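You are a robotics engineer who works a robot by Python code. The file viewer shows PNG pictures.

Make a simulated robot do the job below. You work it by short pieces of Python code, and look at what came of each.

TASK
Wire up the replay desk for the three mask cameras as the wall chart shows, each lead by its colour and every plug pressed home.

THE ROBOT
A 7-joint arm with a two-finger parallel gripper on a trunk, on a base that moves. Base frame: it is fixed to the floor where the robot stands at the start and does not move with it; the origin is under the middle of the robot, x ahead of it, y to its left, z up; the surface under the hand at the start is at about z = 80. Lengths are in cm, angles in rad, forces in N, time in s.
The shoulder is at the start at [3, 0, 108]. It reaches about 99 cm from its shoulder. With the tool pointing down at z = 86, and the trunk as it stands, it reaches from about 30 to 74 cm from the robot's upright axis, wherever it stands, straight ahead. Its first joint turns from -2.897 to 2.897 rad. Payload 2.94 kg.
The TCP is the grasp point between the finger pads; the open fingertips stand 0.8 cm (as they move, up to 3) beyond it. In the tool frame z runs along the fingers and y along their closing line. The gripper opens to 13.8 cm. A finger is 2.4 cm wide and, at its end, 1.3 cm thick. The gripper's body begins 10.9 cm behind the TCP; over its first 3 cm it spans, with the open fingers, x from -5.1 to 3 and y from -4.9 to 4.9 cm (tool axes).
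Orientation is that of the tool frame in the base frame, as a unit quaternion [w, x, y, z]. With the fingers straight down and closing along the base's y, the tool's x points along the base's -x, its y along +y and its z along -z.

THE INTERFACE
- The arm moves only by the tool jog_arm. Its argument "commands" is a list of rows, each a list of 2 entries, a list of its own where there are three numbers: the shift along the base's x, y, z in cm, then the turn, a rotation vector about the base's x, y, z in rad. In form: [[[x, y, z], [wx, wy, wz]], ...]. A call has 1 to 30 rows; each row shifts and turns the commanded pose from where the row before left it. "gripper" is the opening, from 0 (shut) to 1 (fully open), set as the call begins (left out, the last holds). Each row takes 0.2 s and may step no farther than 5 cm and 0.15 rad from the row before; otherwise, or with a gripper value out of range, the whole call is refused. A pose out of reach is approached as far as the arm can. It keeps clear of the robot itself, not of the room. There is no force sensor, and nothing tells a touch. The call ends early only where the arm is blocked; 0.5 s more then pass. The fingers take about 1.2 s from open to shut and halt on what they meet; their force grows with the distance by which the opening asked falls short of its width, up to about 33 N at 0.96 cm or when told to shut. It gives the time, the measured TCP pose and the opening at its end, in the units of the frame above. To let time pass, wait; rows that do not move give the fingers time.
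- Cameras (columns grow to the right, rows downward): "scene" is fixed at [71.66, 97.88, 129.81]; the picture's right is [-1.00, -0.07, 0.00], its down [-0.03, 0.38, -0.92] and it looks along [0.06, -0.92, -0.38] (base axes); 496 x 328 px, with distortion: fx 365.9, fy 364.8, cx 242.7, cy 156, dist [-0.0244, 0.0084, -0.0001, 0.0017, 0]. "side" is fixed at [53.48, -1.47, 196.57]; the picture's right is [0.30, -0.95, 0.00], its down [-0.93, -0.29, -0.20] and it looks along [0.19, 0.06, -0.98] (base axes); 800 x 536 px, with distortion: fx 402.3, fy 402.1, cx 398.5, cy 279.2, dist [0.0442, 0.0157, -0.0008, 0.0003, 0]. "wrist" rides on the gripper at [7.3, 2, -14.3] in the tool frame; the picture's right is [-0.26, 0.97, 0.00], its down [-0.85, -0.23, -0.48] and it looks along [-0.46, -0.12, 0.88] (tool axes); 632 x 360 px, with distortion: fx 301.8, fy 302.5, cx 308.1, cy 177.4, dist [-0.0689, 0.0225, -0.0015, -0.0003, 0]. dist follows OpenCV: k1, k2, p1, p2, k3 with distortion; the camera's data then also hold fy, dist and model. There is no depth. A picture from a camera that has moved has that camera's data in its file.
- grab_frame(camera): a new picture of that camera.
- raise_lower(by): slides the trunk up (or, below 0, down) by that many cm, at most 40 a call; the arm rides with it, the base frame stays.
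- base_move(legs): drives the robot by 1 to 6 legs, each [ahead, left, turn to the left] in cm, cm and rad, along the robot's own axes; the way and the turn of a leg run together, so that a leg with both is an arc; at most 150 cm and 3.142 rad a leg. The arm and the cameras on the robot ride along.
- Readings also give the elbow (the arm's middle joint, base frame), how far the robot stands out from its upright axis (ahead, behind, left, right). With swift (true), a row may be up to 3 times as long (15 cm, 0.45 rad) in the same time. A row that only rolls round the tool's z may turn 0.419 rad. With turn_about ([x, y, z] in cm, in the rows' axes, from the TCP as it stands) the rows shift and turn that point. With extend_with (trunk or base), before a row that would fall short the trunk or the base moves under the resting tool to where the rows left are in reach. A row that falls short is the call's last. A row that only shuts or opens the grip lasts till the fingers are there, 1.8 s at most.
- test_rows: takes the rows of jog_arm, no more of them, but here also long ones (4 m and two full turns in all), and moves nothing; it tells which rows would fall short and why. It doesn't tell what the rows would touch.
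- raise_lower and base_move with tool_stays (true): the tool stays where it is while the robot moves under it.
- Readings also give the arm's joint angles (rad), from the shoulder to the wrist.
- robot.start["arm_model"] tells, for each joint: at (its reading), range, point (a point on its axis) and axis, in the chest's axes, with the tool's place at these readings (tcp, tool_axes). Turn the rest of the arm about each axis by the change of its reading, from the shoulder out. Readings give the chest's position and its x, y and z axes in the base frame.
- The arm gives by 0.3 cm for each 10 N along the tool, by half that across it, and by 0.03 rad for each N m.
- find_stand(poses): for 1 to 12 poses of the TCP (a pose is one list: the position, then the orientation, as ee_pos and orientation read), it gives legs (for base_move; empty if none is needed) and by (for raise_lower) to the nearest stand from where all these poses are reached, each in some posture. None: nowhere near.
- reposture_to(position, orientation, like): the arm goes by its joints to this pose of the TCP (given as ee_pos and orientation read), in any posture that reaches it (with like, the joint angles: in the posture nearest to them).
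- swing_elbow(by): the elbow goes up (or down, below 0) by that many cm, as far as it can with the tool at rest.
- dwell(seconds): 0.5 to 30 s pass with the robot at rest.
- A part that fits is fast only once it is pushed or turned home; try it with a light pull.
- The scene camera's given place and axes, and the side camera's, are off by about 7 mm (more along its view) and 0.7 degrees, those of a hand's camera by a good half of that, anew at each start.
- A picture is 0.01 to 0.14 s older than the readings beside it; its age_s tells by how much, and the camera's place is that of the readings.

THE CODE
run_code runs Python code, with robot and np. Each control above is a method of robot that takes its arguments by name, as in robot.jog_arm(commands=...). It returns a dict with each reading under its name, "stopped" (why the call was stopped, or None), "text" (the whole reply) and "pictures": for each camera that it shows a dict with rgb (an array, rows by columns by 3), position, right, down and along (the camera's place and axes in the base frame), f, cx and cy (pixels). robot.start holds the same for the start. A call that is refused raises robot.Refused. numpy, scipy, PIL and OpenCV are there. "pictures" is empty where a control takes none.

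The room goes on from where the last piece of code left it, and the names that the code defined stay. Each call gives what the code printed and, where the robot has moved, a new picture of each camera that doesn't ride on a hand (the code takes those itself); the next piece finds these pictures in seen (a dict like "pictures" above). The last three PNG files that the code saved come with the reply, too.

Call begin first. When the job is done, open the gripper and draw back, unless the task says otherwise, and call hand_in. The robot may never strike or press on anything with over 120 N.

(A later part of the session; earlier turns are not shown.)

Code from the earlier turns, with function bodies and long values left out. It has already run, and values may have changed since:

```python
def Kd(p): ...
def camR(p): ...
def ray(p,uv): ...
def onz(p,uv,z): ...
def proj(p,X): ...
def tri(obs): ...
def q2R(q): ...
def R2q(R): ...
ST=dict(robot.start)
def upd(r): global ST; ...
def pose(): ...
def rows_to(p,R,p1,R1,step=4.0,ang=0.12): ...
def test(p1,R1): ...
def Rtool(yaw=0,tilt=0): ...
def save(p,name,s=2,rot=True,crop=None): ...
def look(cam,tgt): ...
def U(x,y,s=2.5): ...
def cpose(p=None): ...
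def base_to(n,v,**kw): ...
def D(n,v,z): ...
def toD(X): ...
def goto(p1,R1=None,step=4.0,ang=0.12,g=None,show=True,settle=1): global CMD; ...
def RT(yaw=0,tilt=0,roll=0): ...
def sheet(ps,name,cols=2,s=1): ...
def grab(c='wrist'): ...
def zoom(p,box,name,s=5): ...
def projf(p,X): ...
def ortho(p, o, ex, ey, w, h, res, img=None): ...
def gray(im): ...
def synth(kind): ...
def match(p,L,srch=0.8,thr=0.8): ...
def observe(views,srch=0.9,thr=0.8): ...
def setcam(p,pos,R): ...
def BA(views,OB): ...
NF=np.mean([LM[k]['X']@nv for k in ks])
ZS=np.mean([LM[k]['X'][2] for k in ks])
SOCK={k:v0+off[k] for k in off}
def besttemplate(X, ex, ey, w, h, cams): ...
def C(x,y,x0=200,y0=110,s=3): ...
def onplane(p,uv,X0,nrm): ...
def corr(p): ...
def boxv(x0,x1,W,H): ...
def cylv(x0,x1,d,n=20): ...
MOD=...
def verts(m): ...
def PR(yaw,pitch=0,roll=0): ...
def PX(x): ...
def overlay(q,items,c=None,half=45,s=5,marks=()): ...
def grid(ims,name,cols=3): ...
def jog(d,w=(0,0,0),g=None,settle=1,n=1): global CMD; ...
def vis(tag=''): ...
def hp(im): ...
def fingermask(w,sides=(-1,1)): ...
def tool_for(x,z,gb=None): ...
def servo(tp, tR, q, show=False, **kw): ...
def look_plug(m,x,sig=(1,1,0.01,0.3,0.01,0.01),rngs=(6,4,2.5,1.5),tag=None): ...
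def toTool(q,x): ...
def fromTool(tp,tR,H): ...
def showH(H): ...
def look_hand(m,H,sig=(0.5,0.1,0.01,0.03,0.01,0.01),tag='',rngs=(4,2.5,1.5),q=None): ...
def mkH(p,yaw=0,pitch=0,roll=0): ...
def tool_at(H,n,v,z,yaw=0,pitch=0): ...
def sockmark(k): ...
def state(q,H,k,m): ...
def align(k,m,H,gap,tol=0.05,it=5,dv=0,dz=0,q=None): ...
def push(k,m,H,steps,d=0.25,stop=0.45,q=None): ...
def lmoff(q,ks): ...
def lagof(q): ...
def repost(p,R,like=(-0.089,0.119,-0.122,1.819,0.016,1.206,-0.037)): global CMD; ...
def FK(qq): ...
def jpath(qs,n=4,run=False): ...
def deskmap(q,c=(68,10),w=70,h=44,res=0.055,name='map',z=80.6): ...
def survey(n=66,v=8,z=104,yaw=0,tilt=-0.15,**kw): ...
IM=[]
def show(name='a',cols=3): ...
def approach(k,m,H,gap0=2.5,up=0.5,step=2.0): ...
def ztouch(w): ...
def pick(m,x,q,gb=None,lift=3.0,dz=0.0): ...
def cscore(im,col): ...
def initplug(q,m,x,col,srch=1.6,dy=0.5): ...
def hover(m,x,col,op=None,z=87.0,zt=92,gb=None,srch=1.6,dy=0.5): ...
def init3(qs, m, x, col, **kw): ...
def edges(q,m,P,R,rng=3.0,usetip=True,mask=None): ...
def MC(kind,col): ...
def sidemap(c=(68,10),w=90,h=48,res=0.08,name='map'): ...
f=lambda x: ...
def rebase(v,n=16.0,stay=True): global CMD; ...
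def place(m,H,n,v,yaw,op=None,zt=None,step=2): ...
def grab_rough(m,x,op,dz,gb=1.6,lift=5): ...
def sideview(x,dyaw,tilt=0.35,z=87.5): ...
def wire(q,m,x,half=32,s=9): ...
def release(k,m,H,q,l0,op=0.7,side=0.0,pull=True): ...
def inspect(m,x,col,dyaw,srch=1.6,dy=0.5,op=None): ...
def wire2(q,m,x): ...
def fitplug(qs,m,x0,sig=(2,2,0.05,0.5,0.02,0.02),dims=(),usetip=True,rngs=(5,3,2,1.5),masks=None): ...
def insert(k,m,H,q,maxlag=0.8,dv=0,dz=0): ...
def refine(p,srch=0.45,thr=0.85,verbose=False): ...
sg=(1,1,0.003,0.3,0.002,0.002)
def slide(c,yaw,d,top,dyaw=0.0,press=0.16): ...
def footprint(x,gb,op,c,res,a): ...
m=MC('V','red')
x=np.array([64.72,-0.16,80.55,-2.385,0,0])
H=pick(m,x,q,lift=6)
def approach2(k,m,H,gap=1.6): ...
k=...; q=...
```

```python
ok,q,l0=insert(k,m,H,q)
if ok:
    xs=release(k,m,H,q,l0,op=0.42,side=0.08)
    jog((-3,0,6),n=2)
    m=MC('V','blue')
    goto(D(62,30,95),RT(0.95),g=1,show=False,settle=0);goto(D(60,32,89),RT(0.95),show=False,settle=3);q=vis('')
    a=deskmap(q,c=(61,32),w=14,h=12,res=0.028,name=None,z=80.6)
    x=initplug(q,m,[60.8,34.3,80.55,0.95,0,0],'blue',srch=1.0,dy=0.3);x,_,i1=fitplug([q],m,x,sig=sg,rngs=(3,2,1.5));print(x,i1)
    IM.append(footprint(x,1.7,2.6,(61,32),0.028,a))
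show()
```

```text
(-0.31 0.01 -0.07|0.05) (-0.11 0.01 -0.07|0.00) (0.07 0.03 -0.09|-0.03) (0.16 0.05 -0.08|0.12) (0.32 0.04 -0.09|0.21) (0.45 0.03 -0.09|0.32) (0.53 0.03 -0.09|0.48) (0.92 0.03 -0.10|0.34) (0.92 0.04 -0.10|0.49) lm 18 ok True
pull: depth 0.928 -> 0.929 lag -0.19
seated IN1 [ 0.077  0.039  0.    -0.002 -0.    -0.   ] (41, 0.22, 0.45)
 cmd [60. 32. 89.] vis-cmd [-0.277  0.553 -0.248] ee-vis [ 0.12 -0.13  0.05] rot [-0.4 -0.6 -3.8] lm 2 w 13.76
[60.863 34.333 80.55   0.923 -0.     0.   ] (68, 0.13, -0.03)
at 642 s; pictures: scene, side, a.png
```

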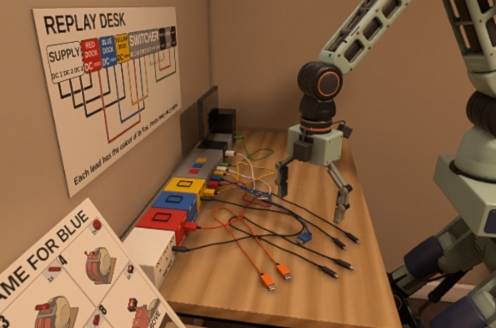

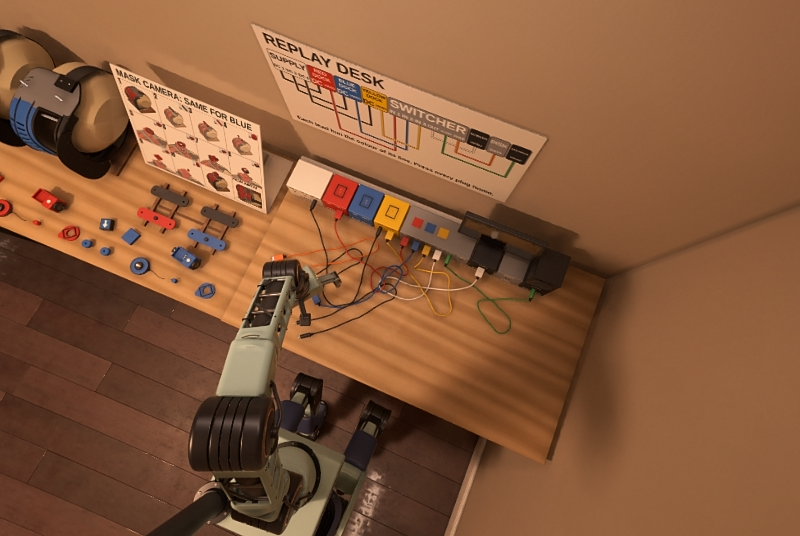

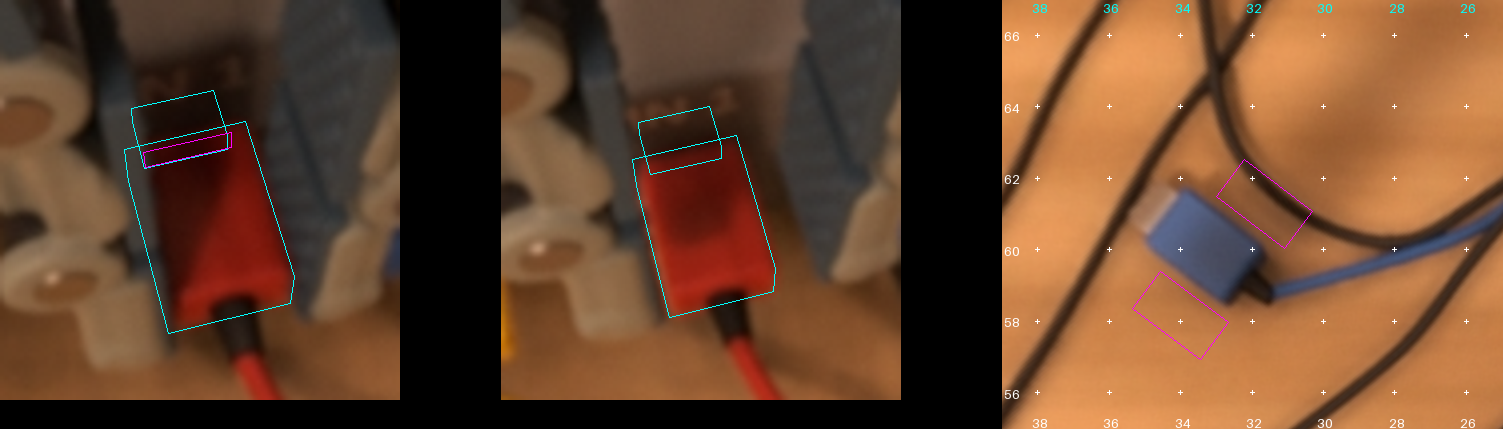

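```python
slide((59.9,33.35),0.92,(-2.2,0.3),1.1,0.15,press=0.36)
goto(D(58,32,89),RT(1.05),g=1,show=False,settle=6);q=vis('')
a=deskmap(q,c=(59,33),w=14,h=12,res=0.028,name=None,z=80.6)
x=initplug(q,m,[59.1,34.7,80.55,1.05,0,0],'blue',srch=1.2,dy=0.3);x,_,i1=fitplug([q],m,x,sig=sg,rngs=(3,2,1.5));print(x,i1)
grid([footprint(x,1.8,2.7,(59,33),0.028,a)],'a')
```

```text
above cmd [60.2   32.806 84.138] vis-cmd [-0.032  0.51  -0.313] ee-vis [ 0.05 -0.03  0.02] rot [ 2.9 -5.4 -1.7] lm 0 w 0.0
touch cmd [60.2   32.806 83.613] vis-cmd [0.005 0.544 0.15 ] ee-vis [ 0.09 -0.04  0.09] rot [ 3.7 -7.  -0.9] lm 0 w 0.0
slid cmd [58.    33.106 83.613] vis-cmd [0.195 0.367 0.148] ee-vis [ 0.09 -0.23  0.07] rot [ 1.7 -6.6  0.1] lm 2 w 0.0
 cmd [58. 32. 89.] vis-cmd [-0.129  0.518 -0.108] ee-vis [ 0.11 -0.14  0.07] rot [ 2.2 -5.8 -2.4] lm 3 w 13.8
[59.702 34.459 80.55   1.066  0.    -0.   ] (67, 0.12, -0.09)
at 650 s; pictures: scene, side, a.png
```

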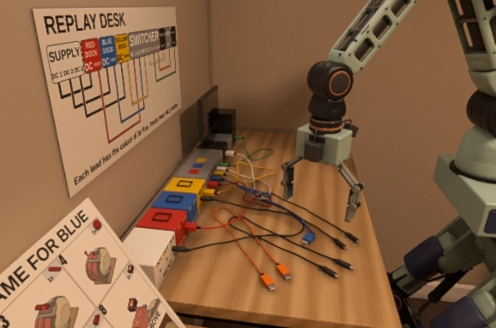

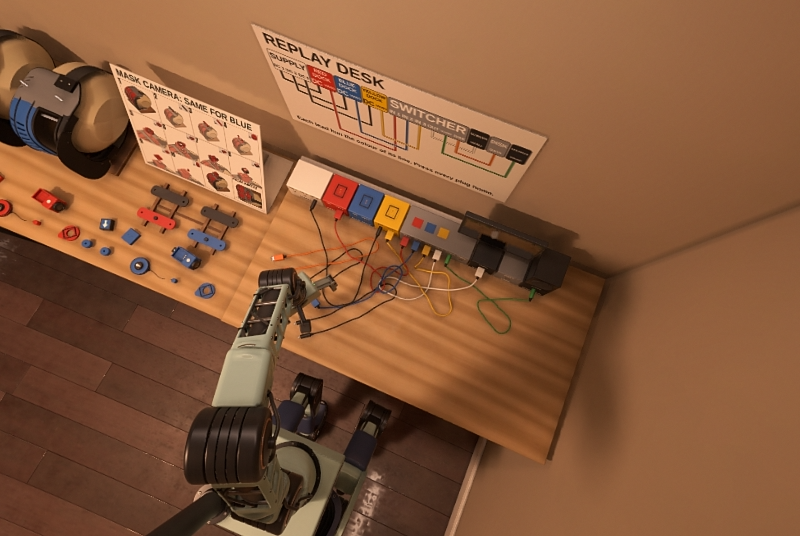

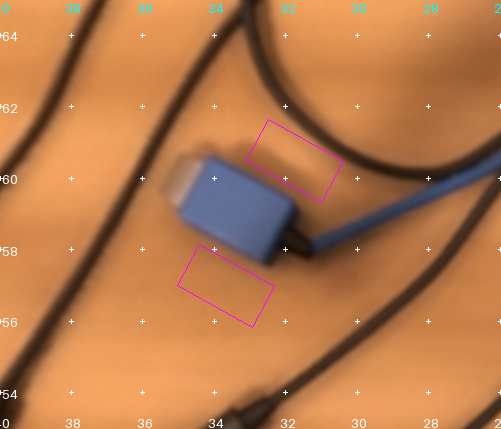

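```python
q,x=hover(m,x,'blue',op=2.6,srch=0.4,dy=0.1,zt=89,gb=1.6)
H=pick(m,x,q,gb=1.6,lift=7,dz=0.03)
if ST['width']<2.08:
    goto(D(68,29,95),RT(0.6),step=1.2,ang=0.1,show=False,settle=0)
    goto(D(79,29,91),RT(0),step=1.2,ang=0.1,show=False)
    k='bV';m=MOD['V'];q,H6=approach2(k,m,H)
show()
sidemap(c=(68,25),w=60,h=44,res=0.09)
```

```text
high plug [59.686 34.477 80.55   1.074  0.     0.   ] (72, 0.12, -0.14)
hover plug [59.685 34.491 80.55   1.068  0.     0.   ] (57, 0.09, -0.14) lm 7 q [-0.066, 0.443, 0.326, 2.04, -0.218, 0.688, -0.518]
low [59.758 34.468 80.55   1.066  0.     0.   ] (57, 0.17, -0.38)
down [59.698 34.448 80.55   1.067  0.     0.   ] (62, 0.16, -0.44) lm 0 z 82.85 lag [ 0.122 -0.356  0.204] in hand [-1.614  0.089  2.294] ypr [-0.003 -0.002 -0.003]
closed w 1.98 in hand [-1.636  0.035  2.27 ] ypr [-0.005  0.    -0.   ]
plug [60.157 34.598 87.699  1.045  0.003  0.002] (13, 0.31, -0.25) in hand [-1.788 -0.162  2.269] ypr [-0.027 -0.     0.   ]
plug [83.827 29.135 83.891 -0.034  0.001 -0.003] (58, 0.32, -0.0) in hand [-1.61   0.062  2.27 ] ypr [-0.038  0.     0.   ]
  tip [-1.746 -0.005  0.486] ang [-0.001  0.002 -0.003] lm 18
  tip [-0.381  0.044 -0.12 ] ang [-0.002 -0.001  0.006] lm 18
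  tip [-0.377 -0.04  -0.016] ang [-0.001 -0.001  0.006] lm 18
at 666 s; pictures: scene, side, a.png, map.png
```

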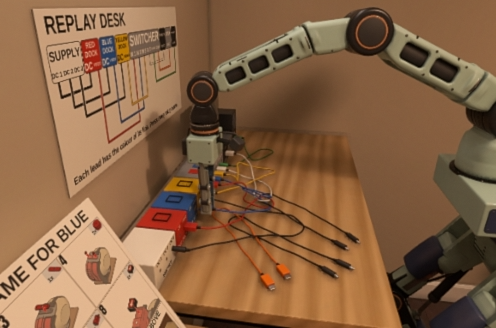

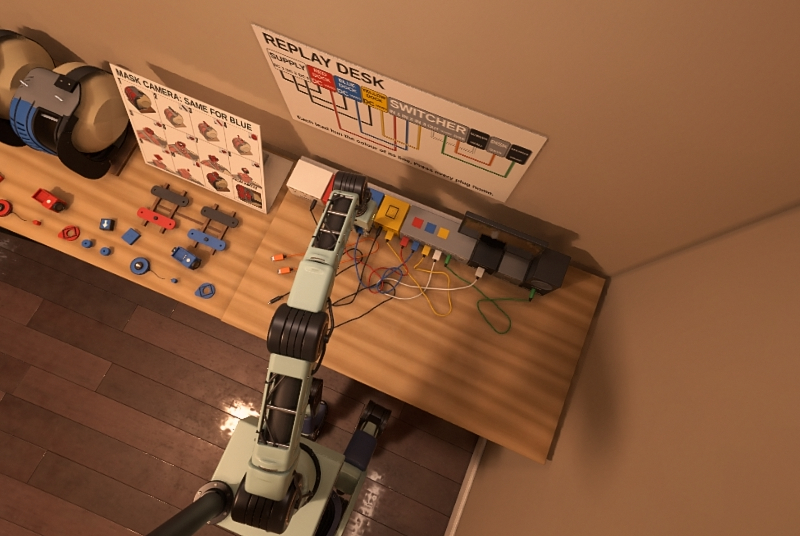

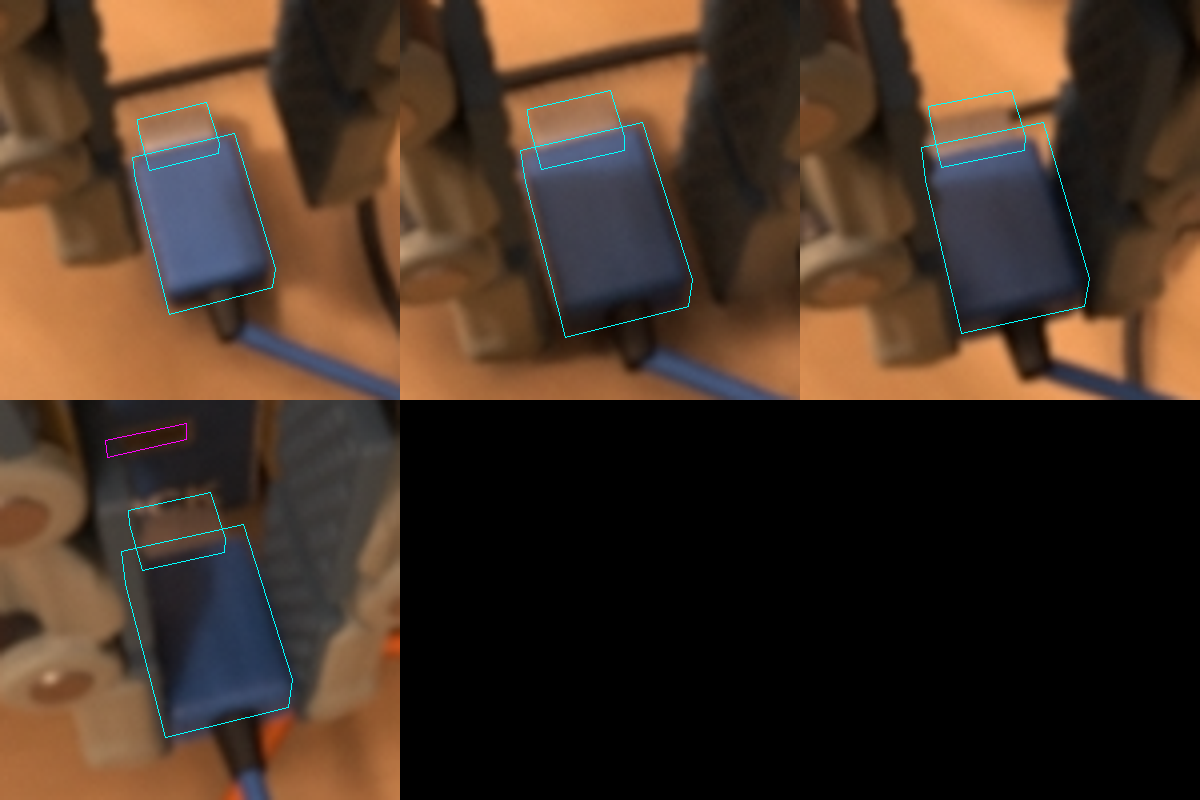

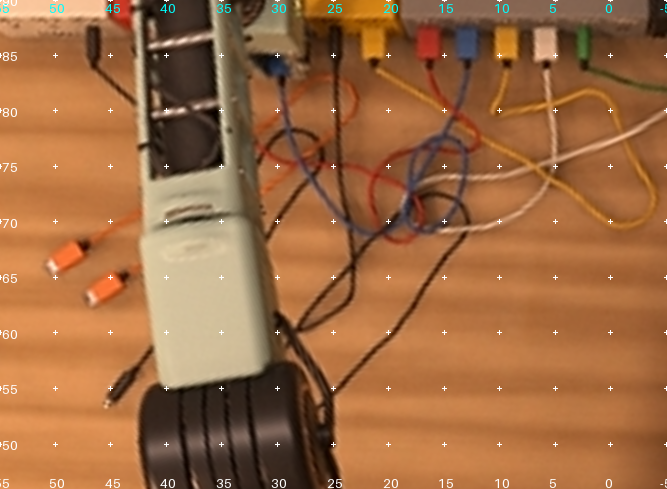

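```python
H=mkH([-1.62,0.035,2.27],-0.005,0,0)
q=vis(None)
ok,q,l0=insert(k,m,H,q)
if ok:
    xs=release(k,m,H,q,l0,op=0.7)
    show()
    jog((-3,0,6),n=2)
    goto(D(66,32,100),RT(),show=False)
    rebase(30)
    qs=survey(60,34,102,c=(65,34),w=52,h=40,res=0.045)
else: show()
```

```text
(-0.20 0.01 -0.01|-0.10) (-0.12 -0.07 0.08|-0.02) (-0.14 0.02 0.07|-0.00) (0.04 0.05 -0.03|-0.04) (0.17 0.09 -0.04|0.08) (0.29 0.07 -0.02|0.21) (0.42 0.05 -0.03|0.32) (0.50 0.05 -0.03|0.47) (0.93 0.05 -0.03|0.30) (0.93 0.04 -0.03|0.45) (0.93 0.05 -0.04|0.58) lm 15 ok True
pull: depth 0.935 -> 0.937 lag -0.19
seated bV [-0.002  0.026 -0.001  0.01  -0.    -0.001] (61, 0.55, -0.01)
base n,v,h 16.25447004007805 30.241845243242103 -0.1
at 683 s; pictures: scene, side, a.png, map.png
```

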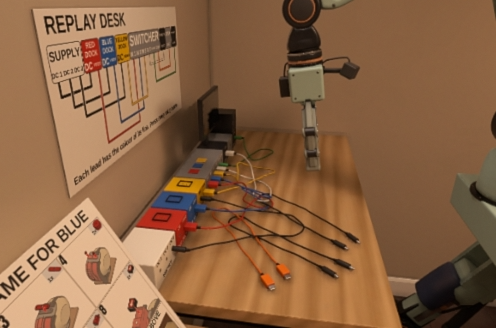

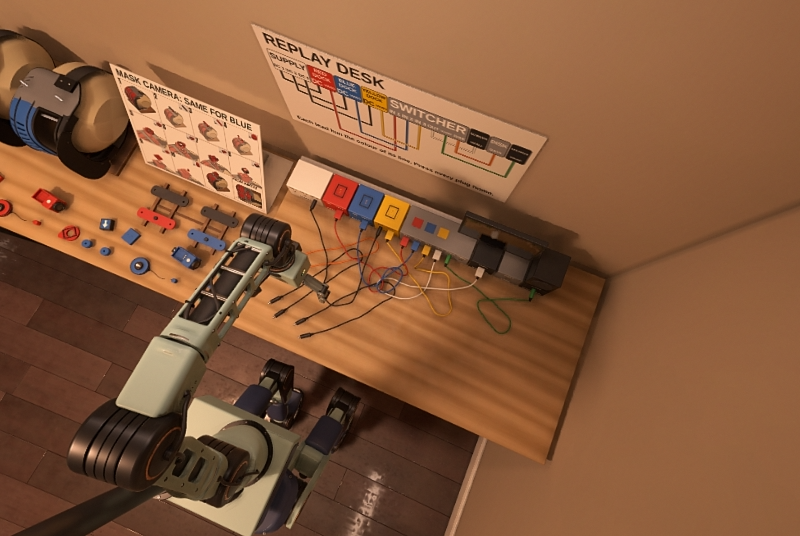

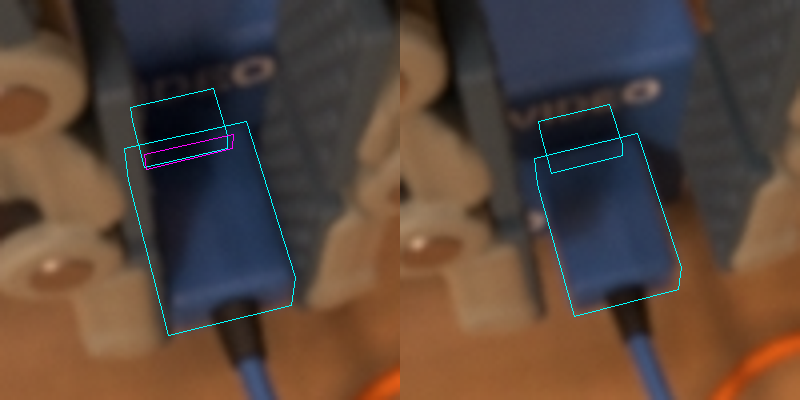

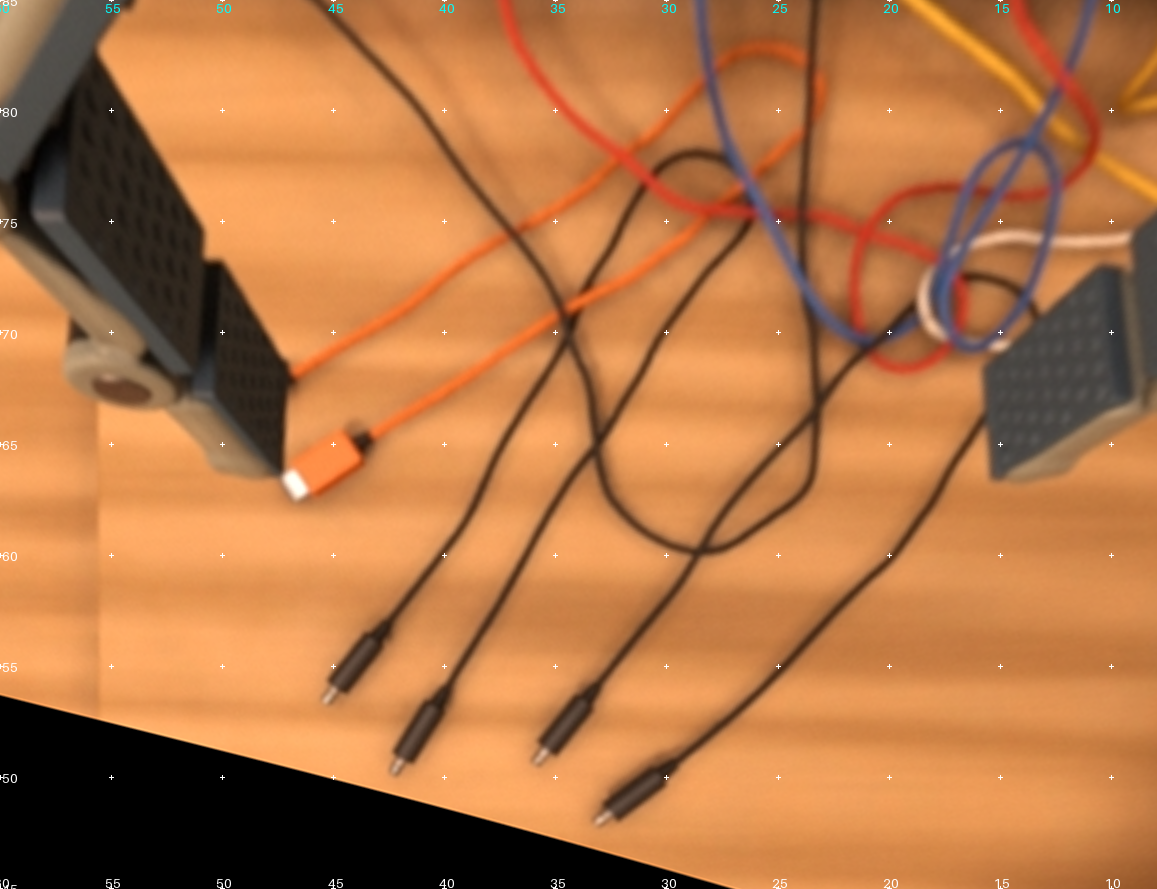

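```python
m=MC('U','orange')
x=np.array([63.4,46.2,80.45,2.1,0,0])
v1=sideview(x,-1.1);v2=sideview(x,-2.1,tilt=0.5)
q,x=hover(m,x,'orange',zt=89.5)
for mm in (m,MOD['U']):
    x6,m2,info=fitplug([q,v1,v2],mm,x,sig=(1,1,.3,.5,.05,.05),dims=('L','W','H','tl','tw'),rngs=(4,3,2,1.5),masks=[fingermask(ST['width']),fingermask(5.5),fingermask(5.5)]);print(x6,m2,info)
    IM+= [wire(q_,m2,x6,half=40,s=5)[0] for q_ in (q,v1,v2)]
IM.pop(0);show();print(q['nlm'],v1['nlm'],v2['nlm'])
```

```text
high plug [63.447 46.391 80.45   2.188  0.     0.   ] (69, 0.23, 1.17)
hover plug [63.453 46.324 80.45   2.202  0.     0.001] (78, 0.37, 1.07) lm 0 q [-0.049, 0.559, 0.328, 1.854, -0.246, 0.768, -1.684]
[63.422 46.341 80.587  2.208 -0.062  0.041] {'r': False, 'L': np.float64(2.644), 'W': np.float64(1.722), 'H': np.float64(0.886), 'tl': np.float64(0.898), 'tw': np.float64(1.127), 'th': 0.45, 'col': 'orange'} (189, 0.19, 0.13)
[63.42  46.374 80.524  2.152  0.033 -0.038] {'r': False, 'L': np.float64(2.663), 'W': np.float64(1.612), 'H': np.float64(1.037), 'tl': np.float64(0.89), 'tw': np.float64(1.14), 'th': 0.45} (211, 0.22, -0.0)
0 7 19
at 695 s; pictures: scene, side, a.png
```

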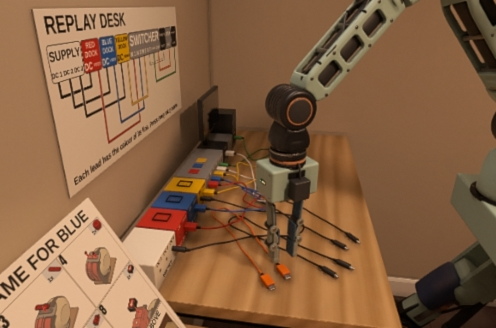

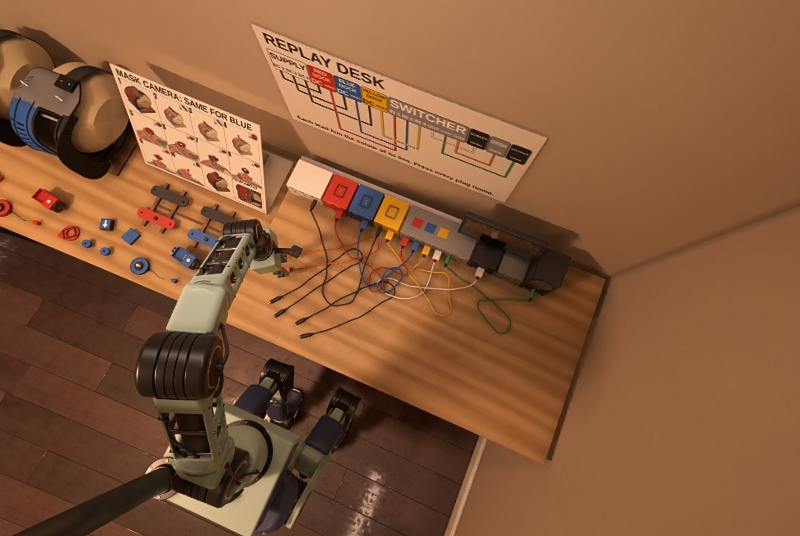

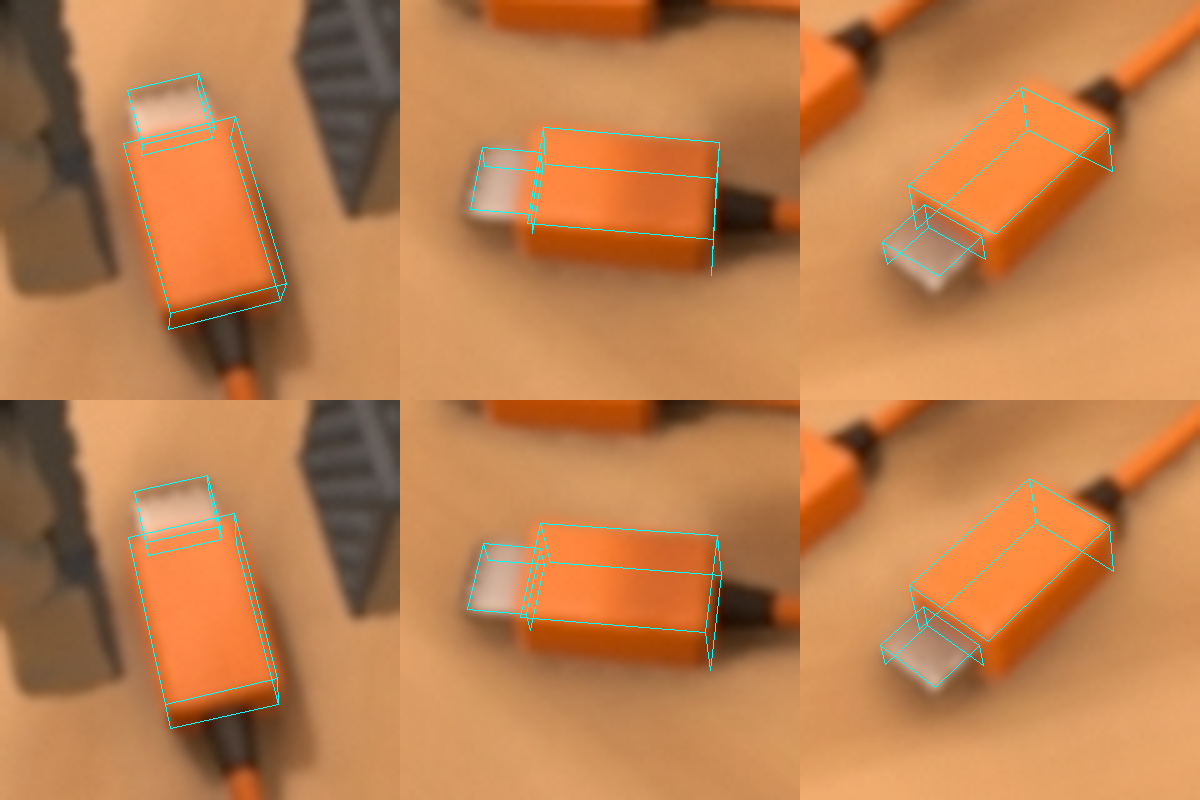

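```python
MOD['U'].update(L=2.72,W=1.68,H=1.0,tl=0.92,tw=1.17)
m=MC('U','orange')
x=np.array([63.44,46.35,80.5,2.19,0,0])
H=pick(m,x,q,lift=4)
goto(D(55,52,94),RT(2.1),step=1.2,show=False,settle=0)
goto(D(50,54,108),RT(1.9),step=1.2,show=False,settle=0)
goto(D(50,52,116),RT(1.7),step=1.2,show=False,settle=2)
show()
sidemap(c=(66,32),w=60,h=44,res=0.09)
```

```text
low [63.403 46.374 80.5    2.204  0.     0.001] (82, 0.25, 0.38)
down [63.434 46.25  80.5    2.199  0.001  0.002] (89, 0.29, 0.43) lm 0 z 82.86 lag [0.219 0.172 0.086] in hand [-1.901 -0.006  2.359] ypr [-0.009  0.002  0.003]
closed w 1.72 in hand [-1.897  0.035  2.358] ypr [-0.005  0.001  0.   ]
plug [63.488 46.362 84.426  2.23   0.    -0.001] (49, 0.27, -0.17) in hand [-1.915 -0.034  2.358] ypr [0.021 0.001 0.   ]
at 710 s; pictures: scene, side, a.png, map.png
```

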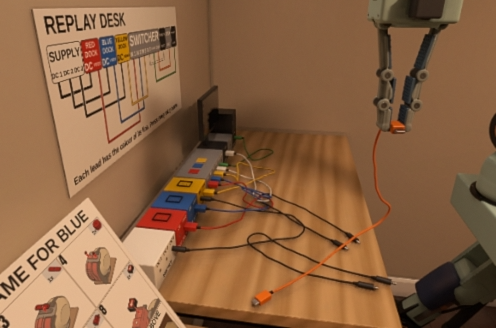

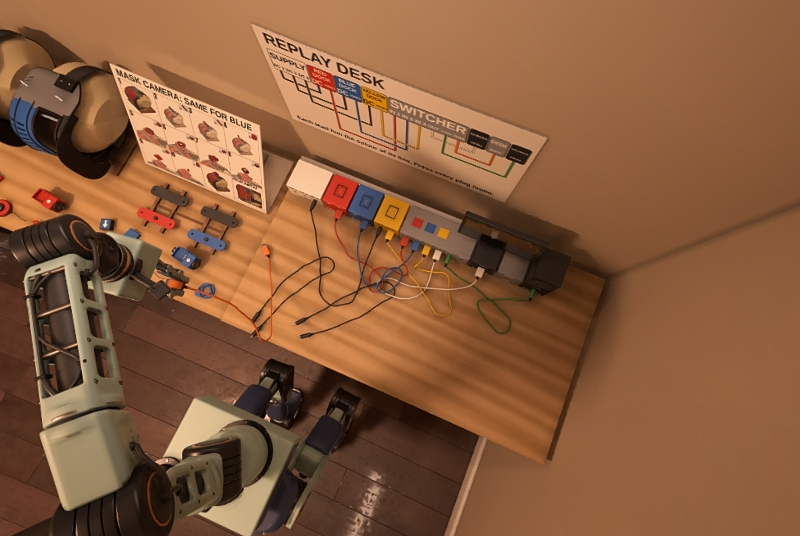

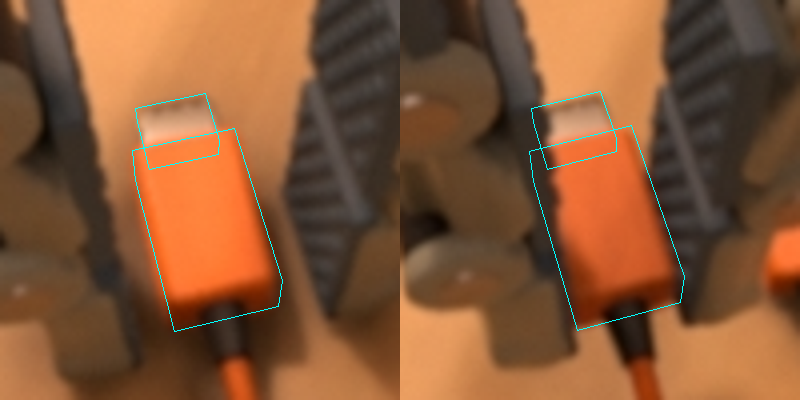

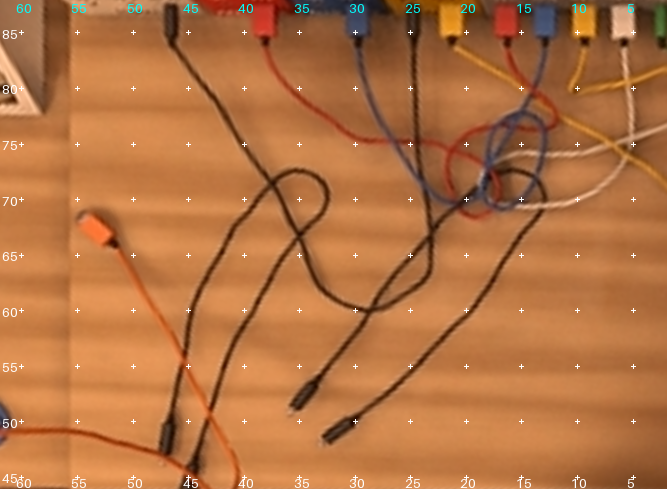

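```python
goto(D(58,44,120),RT(1.2),step=1.2,ang=0.08,show=False,settle=0)
goto(D(68,28,117),RT(0.4),step=1.2,ang=0.08,show=False,settle=2)
a=sidemap(c=(64,32),w=60,h=48,res=0.1,name=None)
goto(D(73,14,106),RT(-0.3),step=1.2,ang=0.08,show=False,settle=2)
rebase(16)
b=sidemap(c=(64,26),w=70,h=48,res=0.1,name=None)
grid([a,b],'map')
```

```text
base n,v,h 16.186733662429347 16.288540552841948 -0.094
at 725 s; pictures: scene, side, map.png
```

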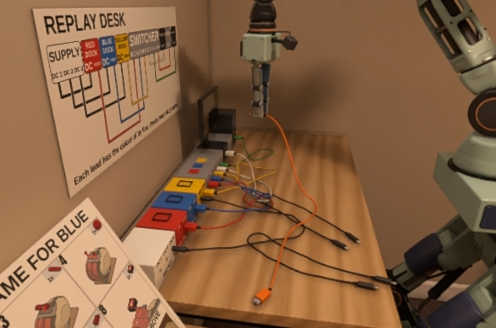

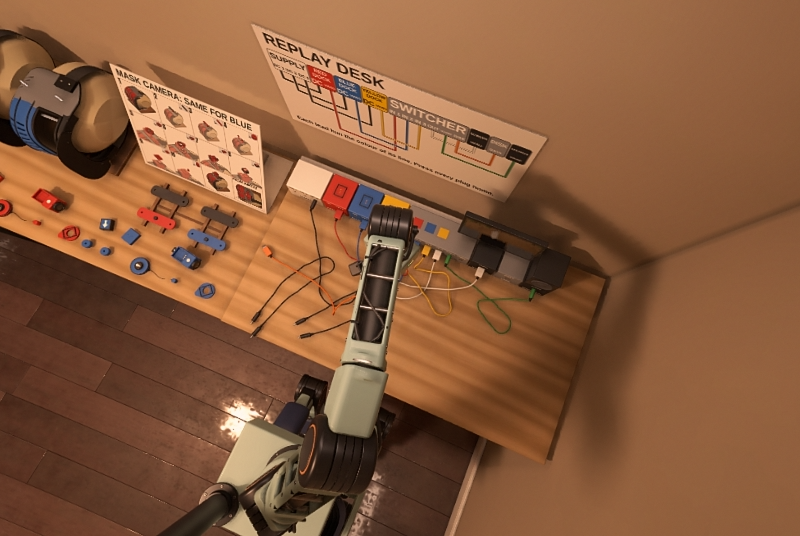

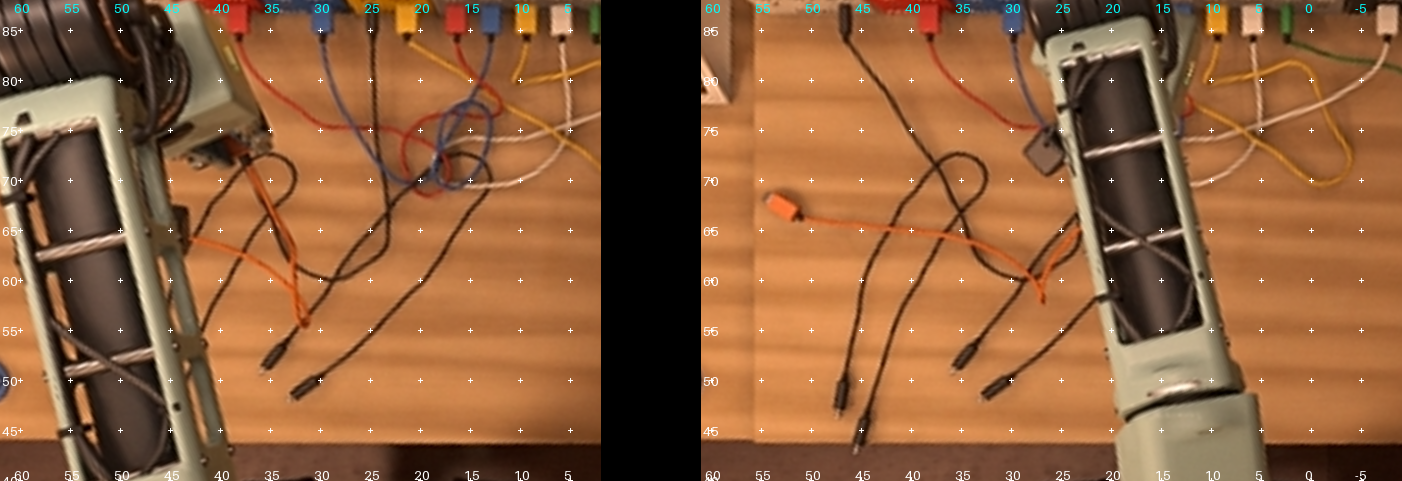

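```python
goto(D(78,2,96),RT(-0.3),step=1.2,ang=0.08,show=False,settle=0)
k='DSK';q,H6=approach2(k,m,H)
show();save(q,'w',1.5)
```

```text
plug [84.181 -0.698 83.756 -0.006  0.002  0.003] (47, 0.47, 0.17) in hand [-1.911  0.023  2.358] ypr [-0.009  0.001  0.   ]
  tip [-1.545  0.199  0.351] ang [-0.002  0.002  0.003] lm 17
  tip [-0.489 -0.039  0.047] ang [ 0.004 -0.005 -0.002] lm 19
at 732 s; pictures: scene, side, a.png, w.png
```

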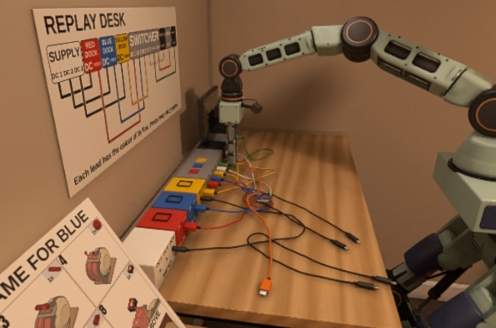

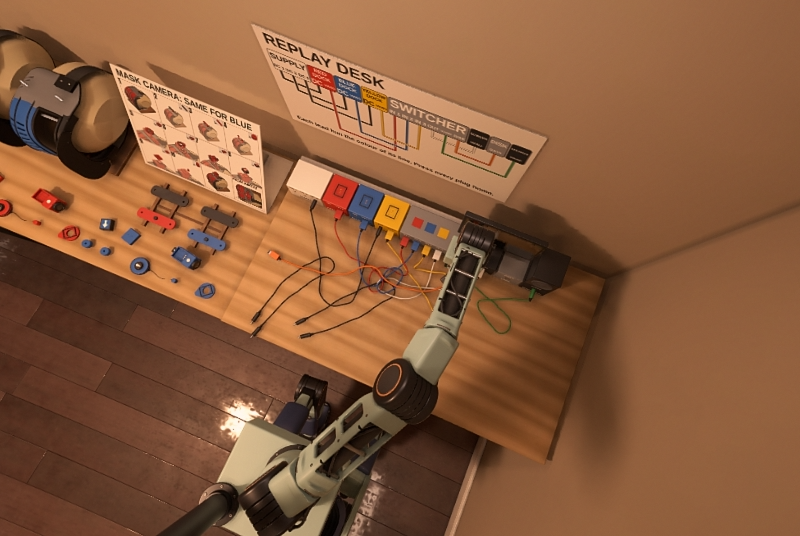

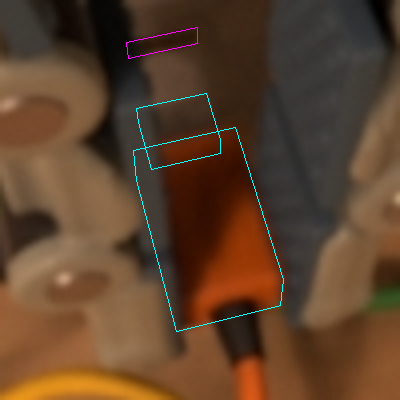

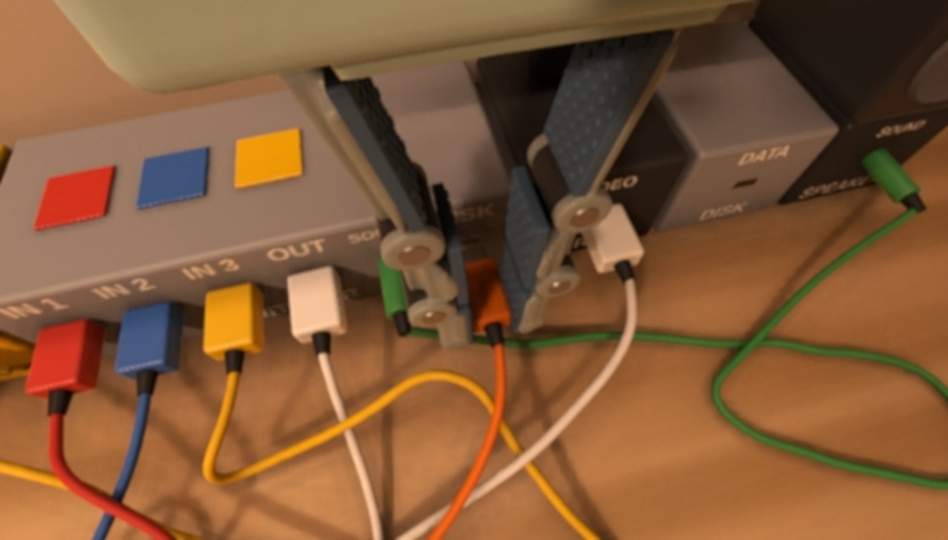

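```python
ok,q,l0=insert(k,m,H,q)
if ok:
    xs=release(k,m,H,q,l0,op=0.6,side=-0.05)
    show()
    jog((-3,0,7),n=3)
    goto(D(64,26,100),RT(),show=False)
    rebase(28,n=14)
    qs=survey(52,42,98,c=(58,42),w=36,h=34,res=0.045,tilt=-0.05)
else: show()
```

```text
(-0.36 -0.03 -0.10|0.12) (-0.05 -0.09 0.02|0.06) (-0.08 -0.02 0.15|0.09) (-0.08 -0.02 0.03|0.08) (0.07 -0.00 0.05|0.08) (0.17 -0.01 -0.07|0.23) (0.28 0.00 -0.07|0.36) (0.45 0.02 -0.07|0.43) (0.51 0.02 -0.07|0.61) (0.81 -0.00 -0.07|0.57) (0.91 -0.01 -0.08|0.62) (0.95 -0.01 -0.09|0.71) (0.96 -0.01 -0.09|0.85) lm 15 ok True
pull: depth 0.959 -> 0.959 lag -0.18
seated DSK [ 0.077  0.015  0.    -0.022 -0.     0.   ] (31, 0.22, 0.91)
base n,v,h 13.56930972496327 27.807997655135424 -0.098
at 752 s; pictures: scene, side, a.png, map.png
```

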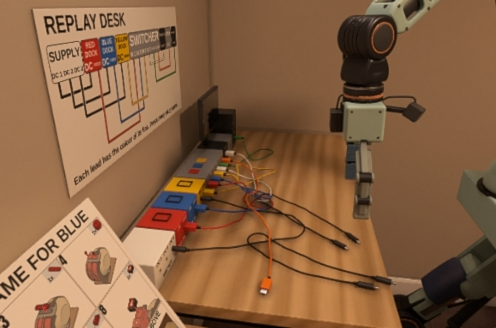

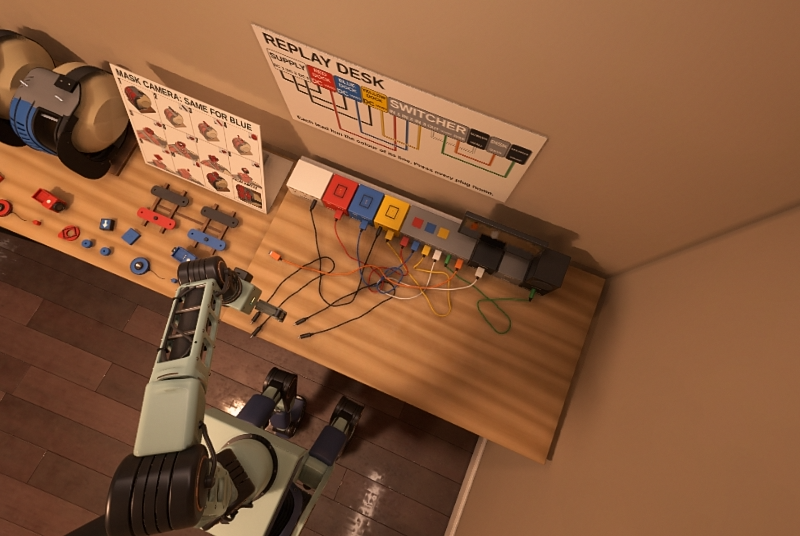

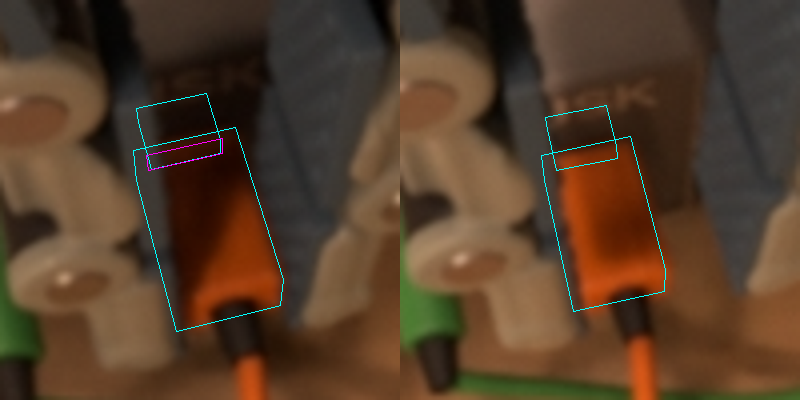

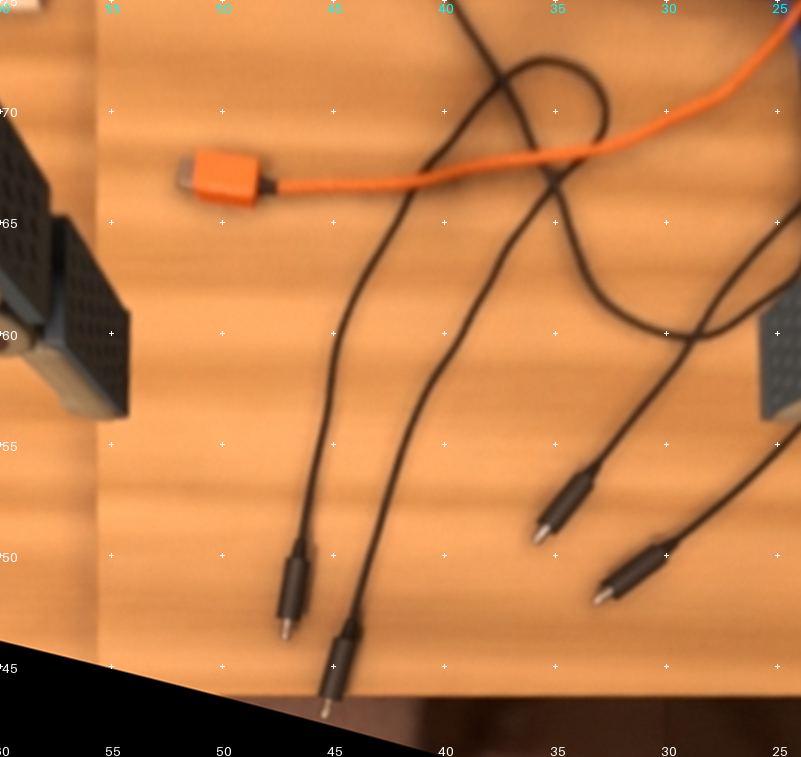

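```python
m=MC('U','orange')
q,x=inspect(m,[67.1,51.0,80.5,1.5,0,0],'orange',-1.2)
show()
```

```text
high plug [67.188 51.145 80.5    1.429 -0.     0.   ] (67, 0.31, 0.82)
hover plug [67.25  51.147 80.5    1.418 -0.     0.001] (74, 0.42, 0.51) lm 7 q [0.234, 0.942, 0.998, 1.573, -0.853, 1.115, -0.454]
  3D [67.32  51.172 80.473  1.397  0.022 -0.234] (153, 0.36, 0.42)
  3D [67.256 51.156 80.575  1.415  0.006  0.07 ] (158, 0.26, 0.26)
  3D [67.253 51.156 80.584  1.415  0.003  0.078] (158, 0.28, 0.27)
at 758 s; pictures: scene, side, a.png
```

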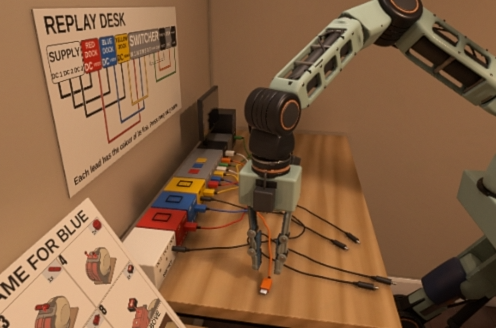

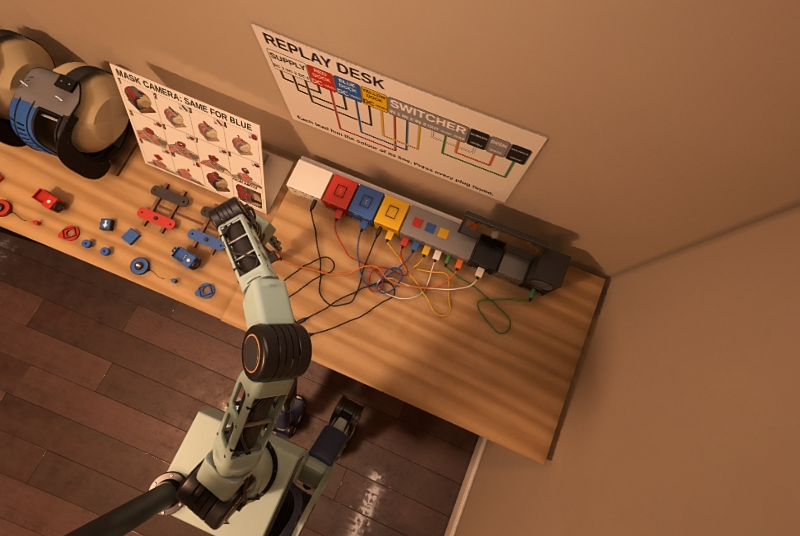

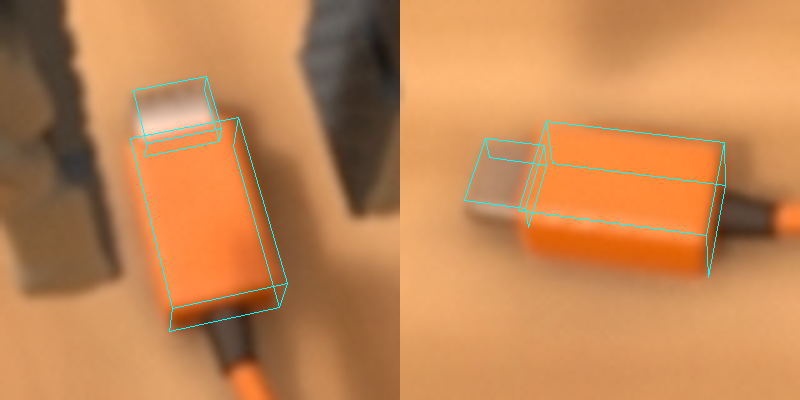

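```python
x=np.array([67.25,51.15,80.51,1.415,0,0])
H=pick(m,x,q,lift=3)
if ST['width']<1.8:
    goto(D(67,44,98),RT(1.3),step=1.2,ang=0.08,show=False,settle=0)
    goto(D(66,28,116),RT(0.8),step=1.5,ang=0.08,show=False,settle=0)
    goto(D(63,12,124),RT(0),step=1.5,ang=0.08,show=False,settle=1)
    rebase(0,n=16)
    goto(D(62,-12,118),RT(0),step=1.5,ang=0.08,show=False,settle=0)
    goto(D(70,-15,98),RT(0),step=1.5,ang=0.08,show=False,settle=0)
    k='DAT';q,H6=approach2(k,m,H)
    save(q,'w',1.5)
show();print(ST['joint angles'])
```

```text
low [67.259 51.195 80.51   1.436  0.     0.   ] (81, 0.29, 0.27)
down [67.296 51.177 80.51   1.414  0.001  0.   ] (84, 0.26, 0.06) lm 5 z 82.87 lag [ 0.26  -0.18   0.001] in hand [-1.747  0.08   2.354] ypr [-0.024 -0.002 -0.   ]
closed w 1.71 in hand [-1.755  0.035  2.31 ] ypr [-0.005  0.001  0.   ]
plug [67.318 51.195 83.459  1.479  0.004  0.002] (49, 0.34, -0.28) in hand [-1.762 -0.015  2.31 ] ypr [ 0.041  0.001 -0.   ]
base n,v,h 15.734044094001293 -0.8073762741268965 -0.096
plug [ 84.051 -15.224  83.606   0.01   -0.003  -0.001] (44, 0.31, -0.21) in hand [-1.763  0.015  2.31 ] ypr [0.003 0.001 0.   ]
  tip [-1.682 -0.016  0.205] ang [ 0.002 -0.003 -0.001] lm 7
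  tip [-0.57   0.037  0.036] ang [0.    0.009 0.004] lm 8
[0.515, 1.112, 0.679, 0.951, -0.628, 1.262, 0.051]
at 792 s; pictures: scene, side, w.png, a.png
```

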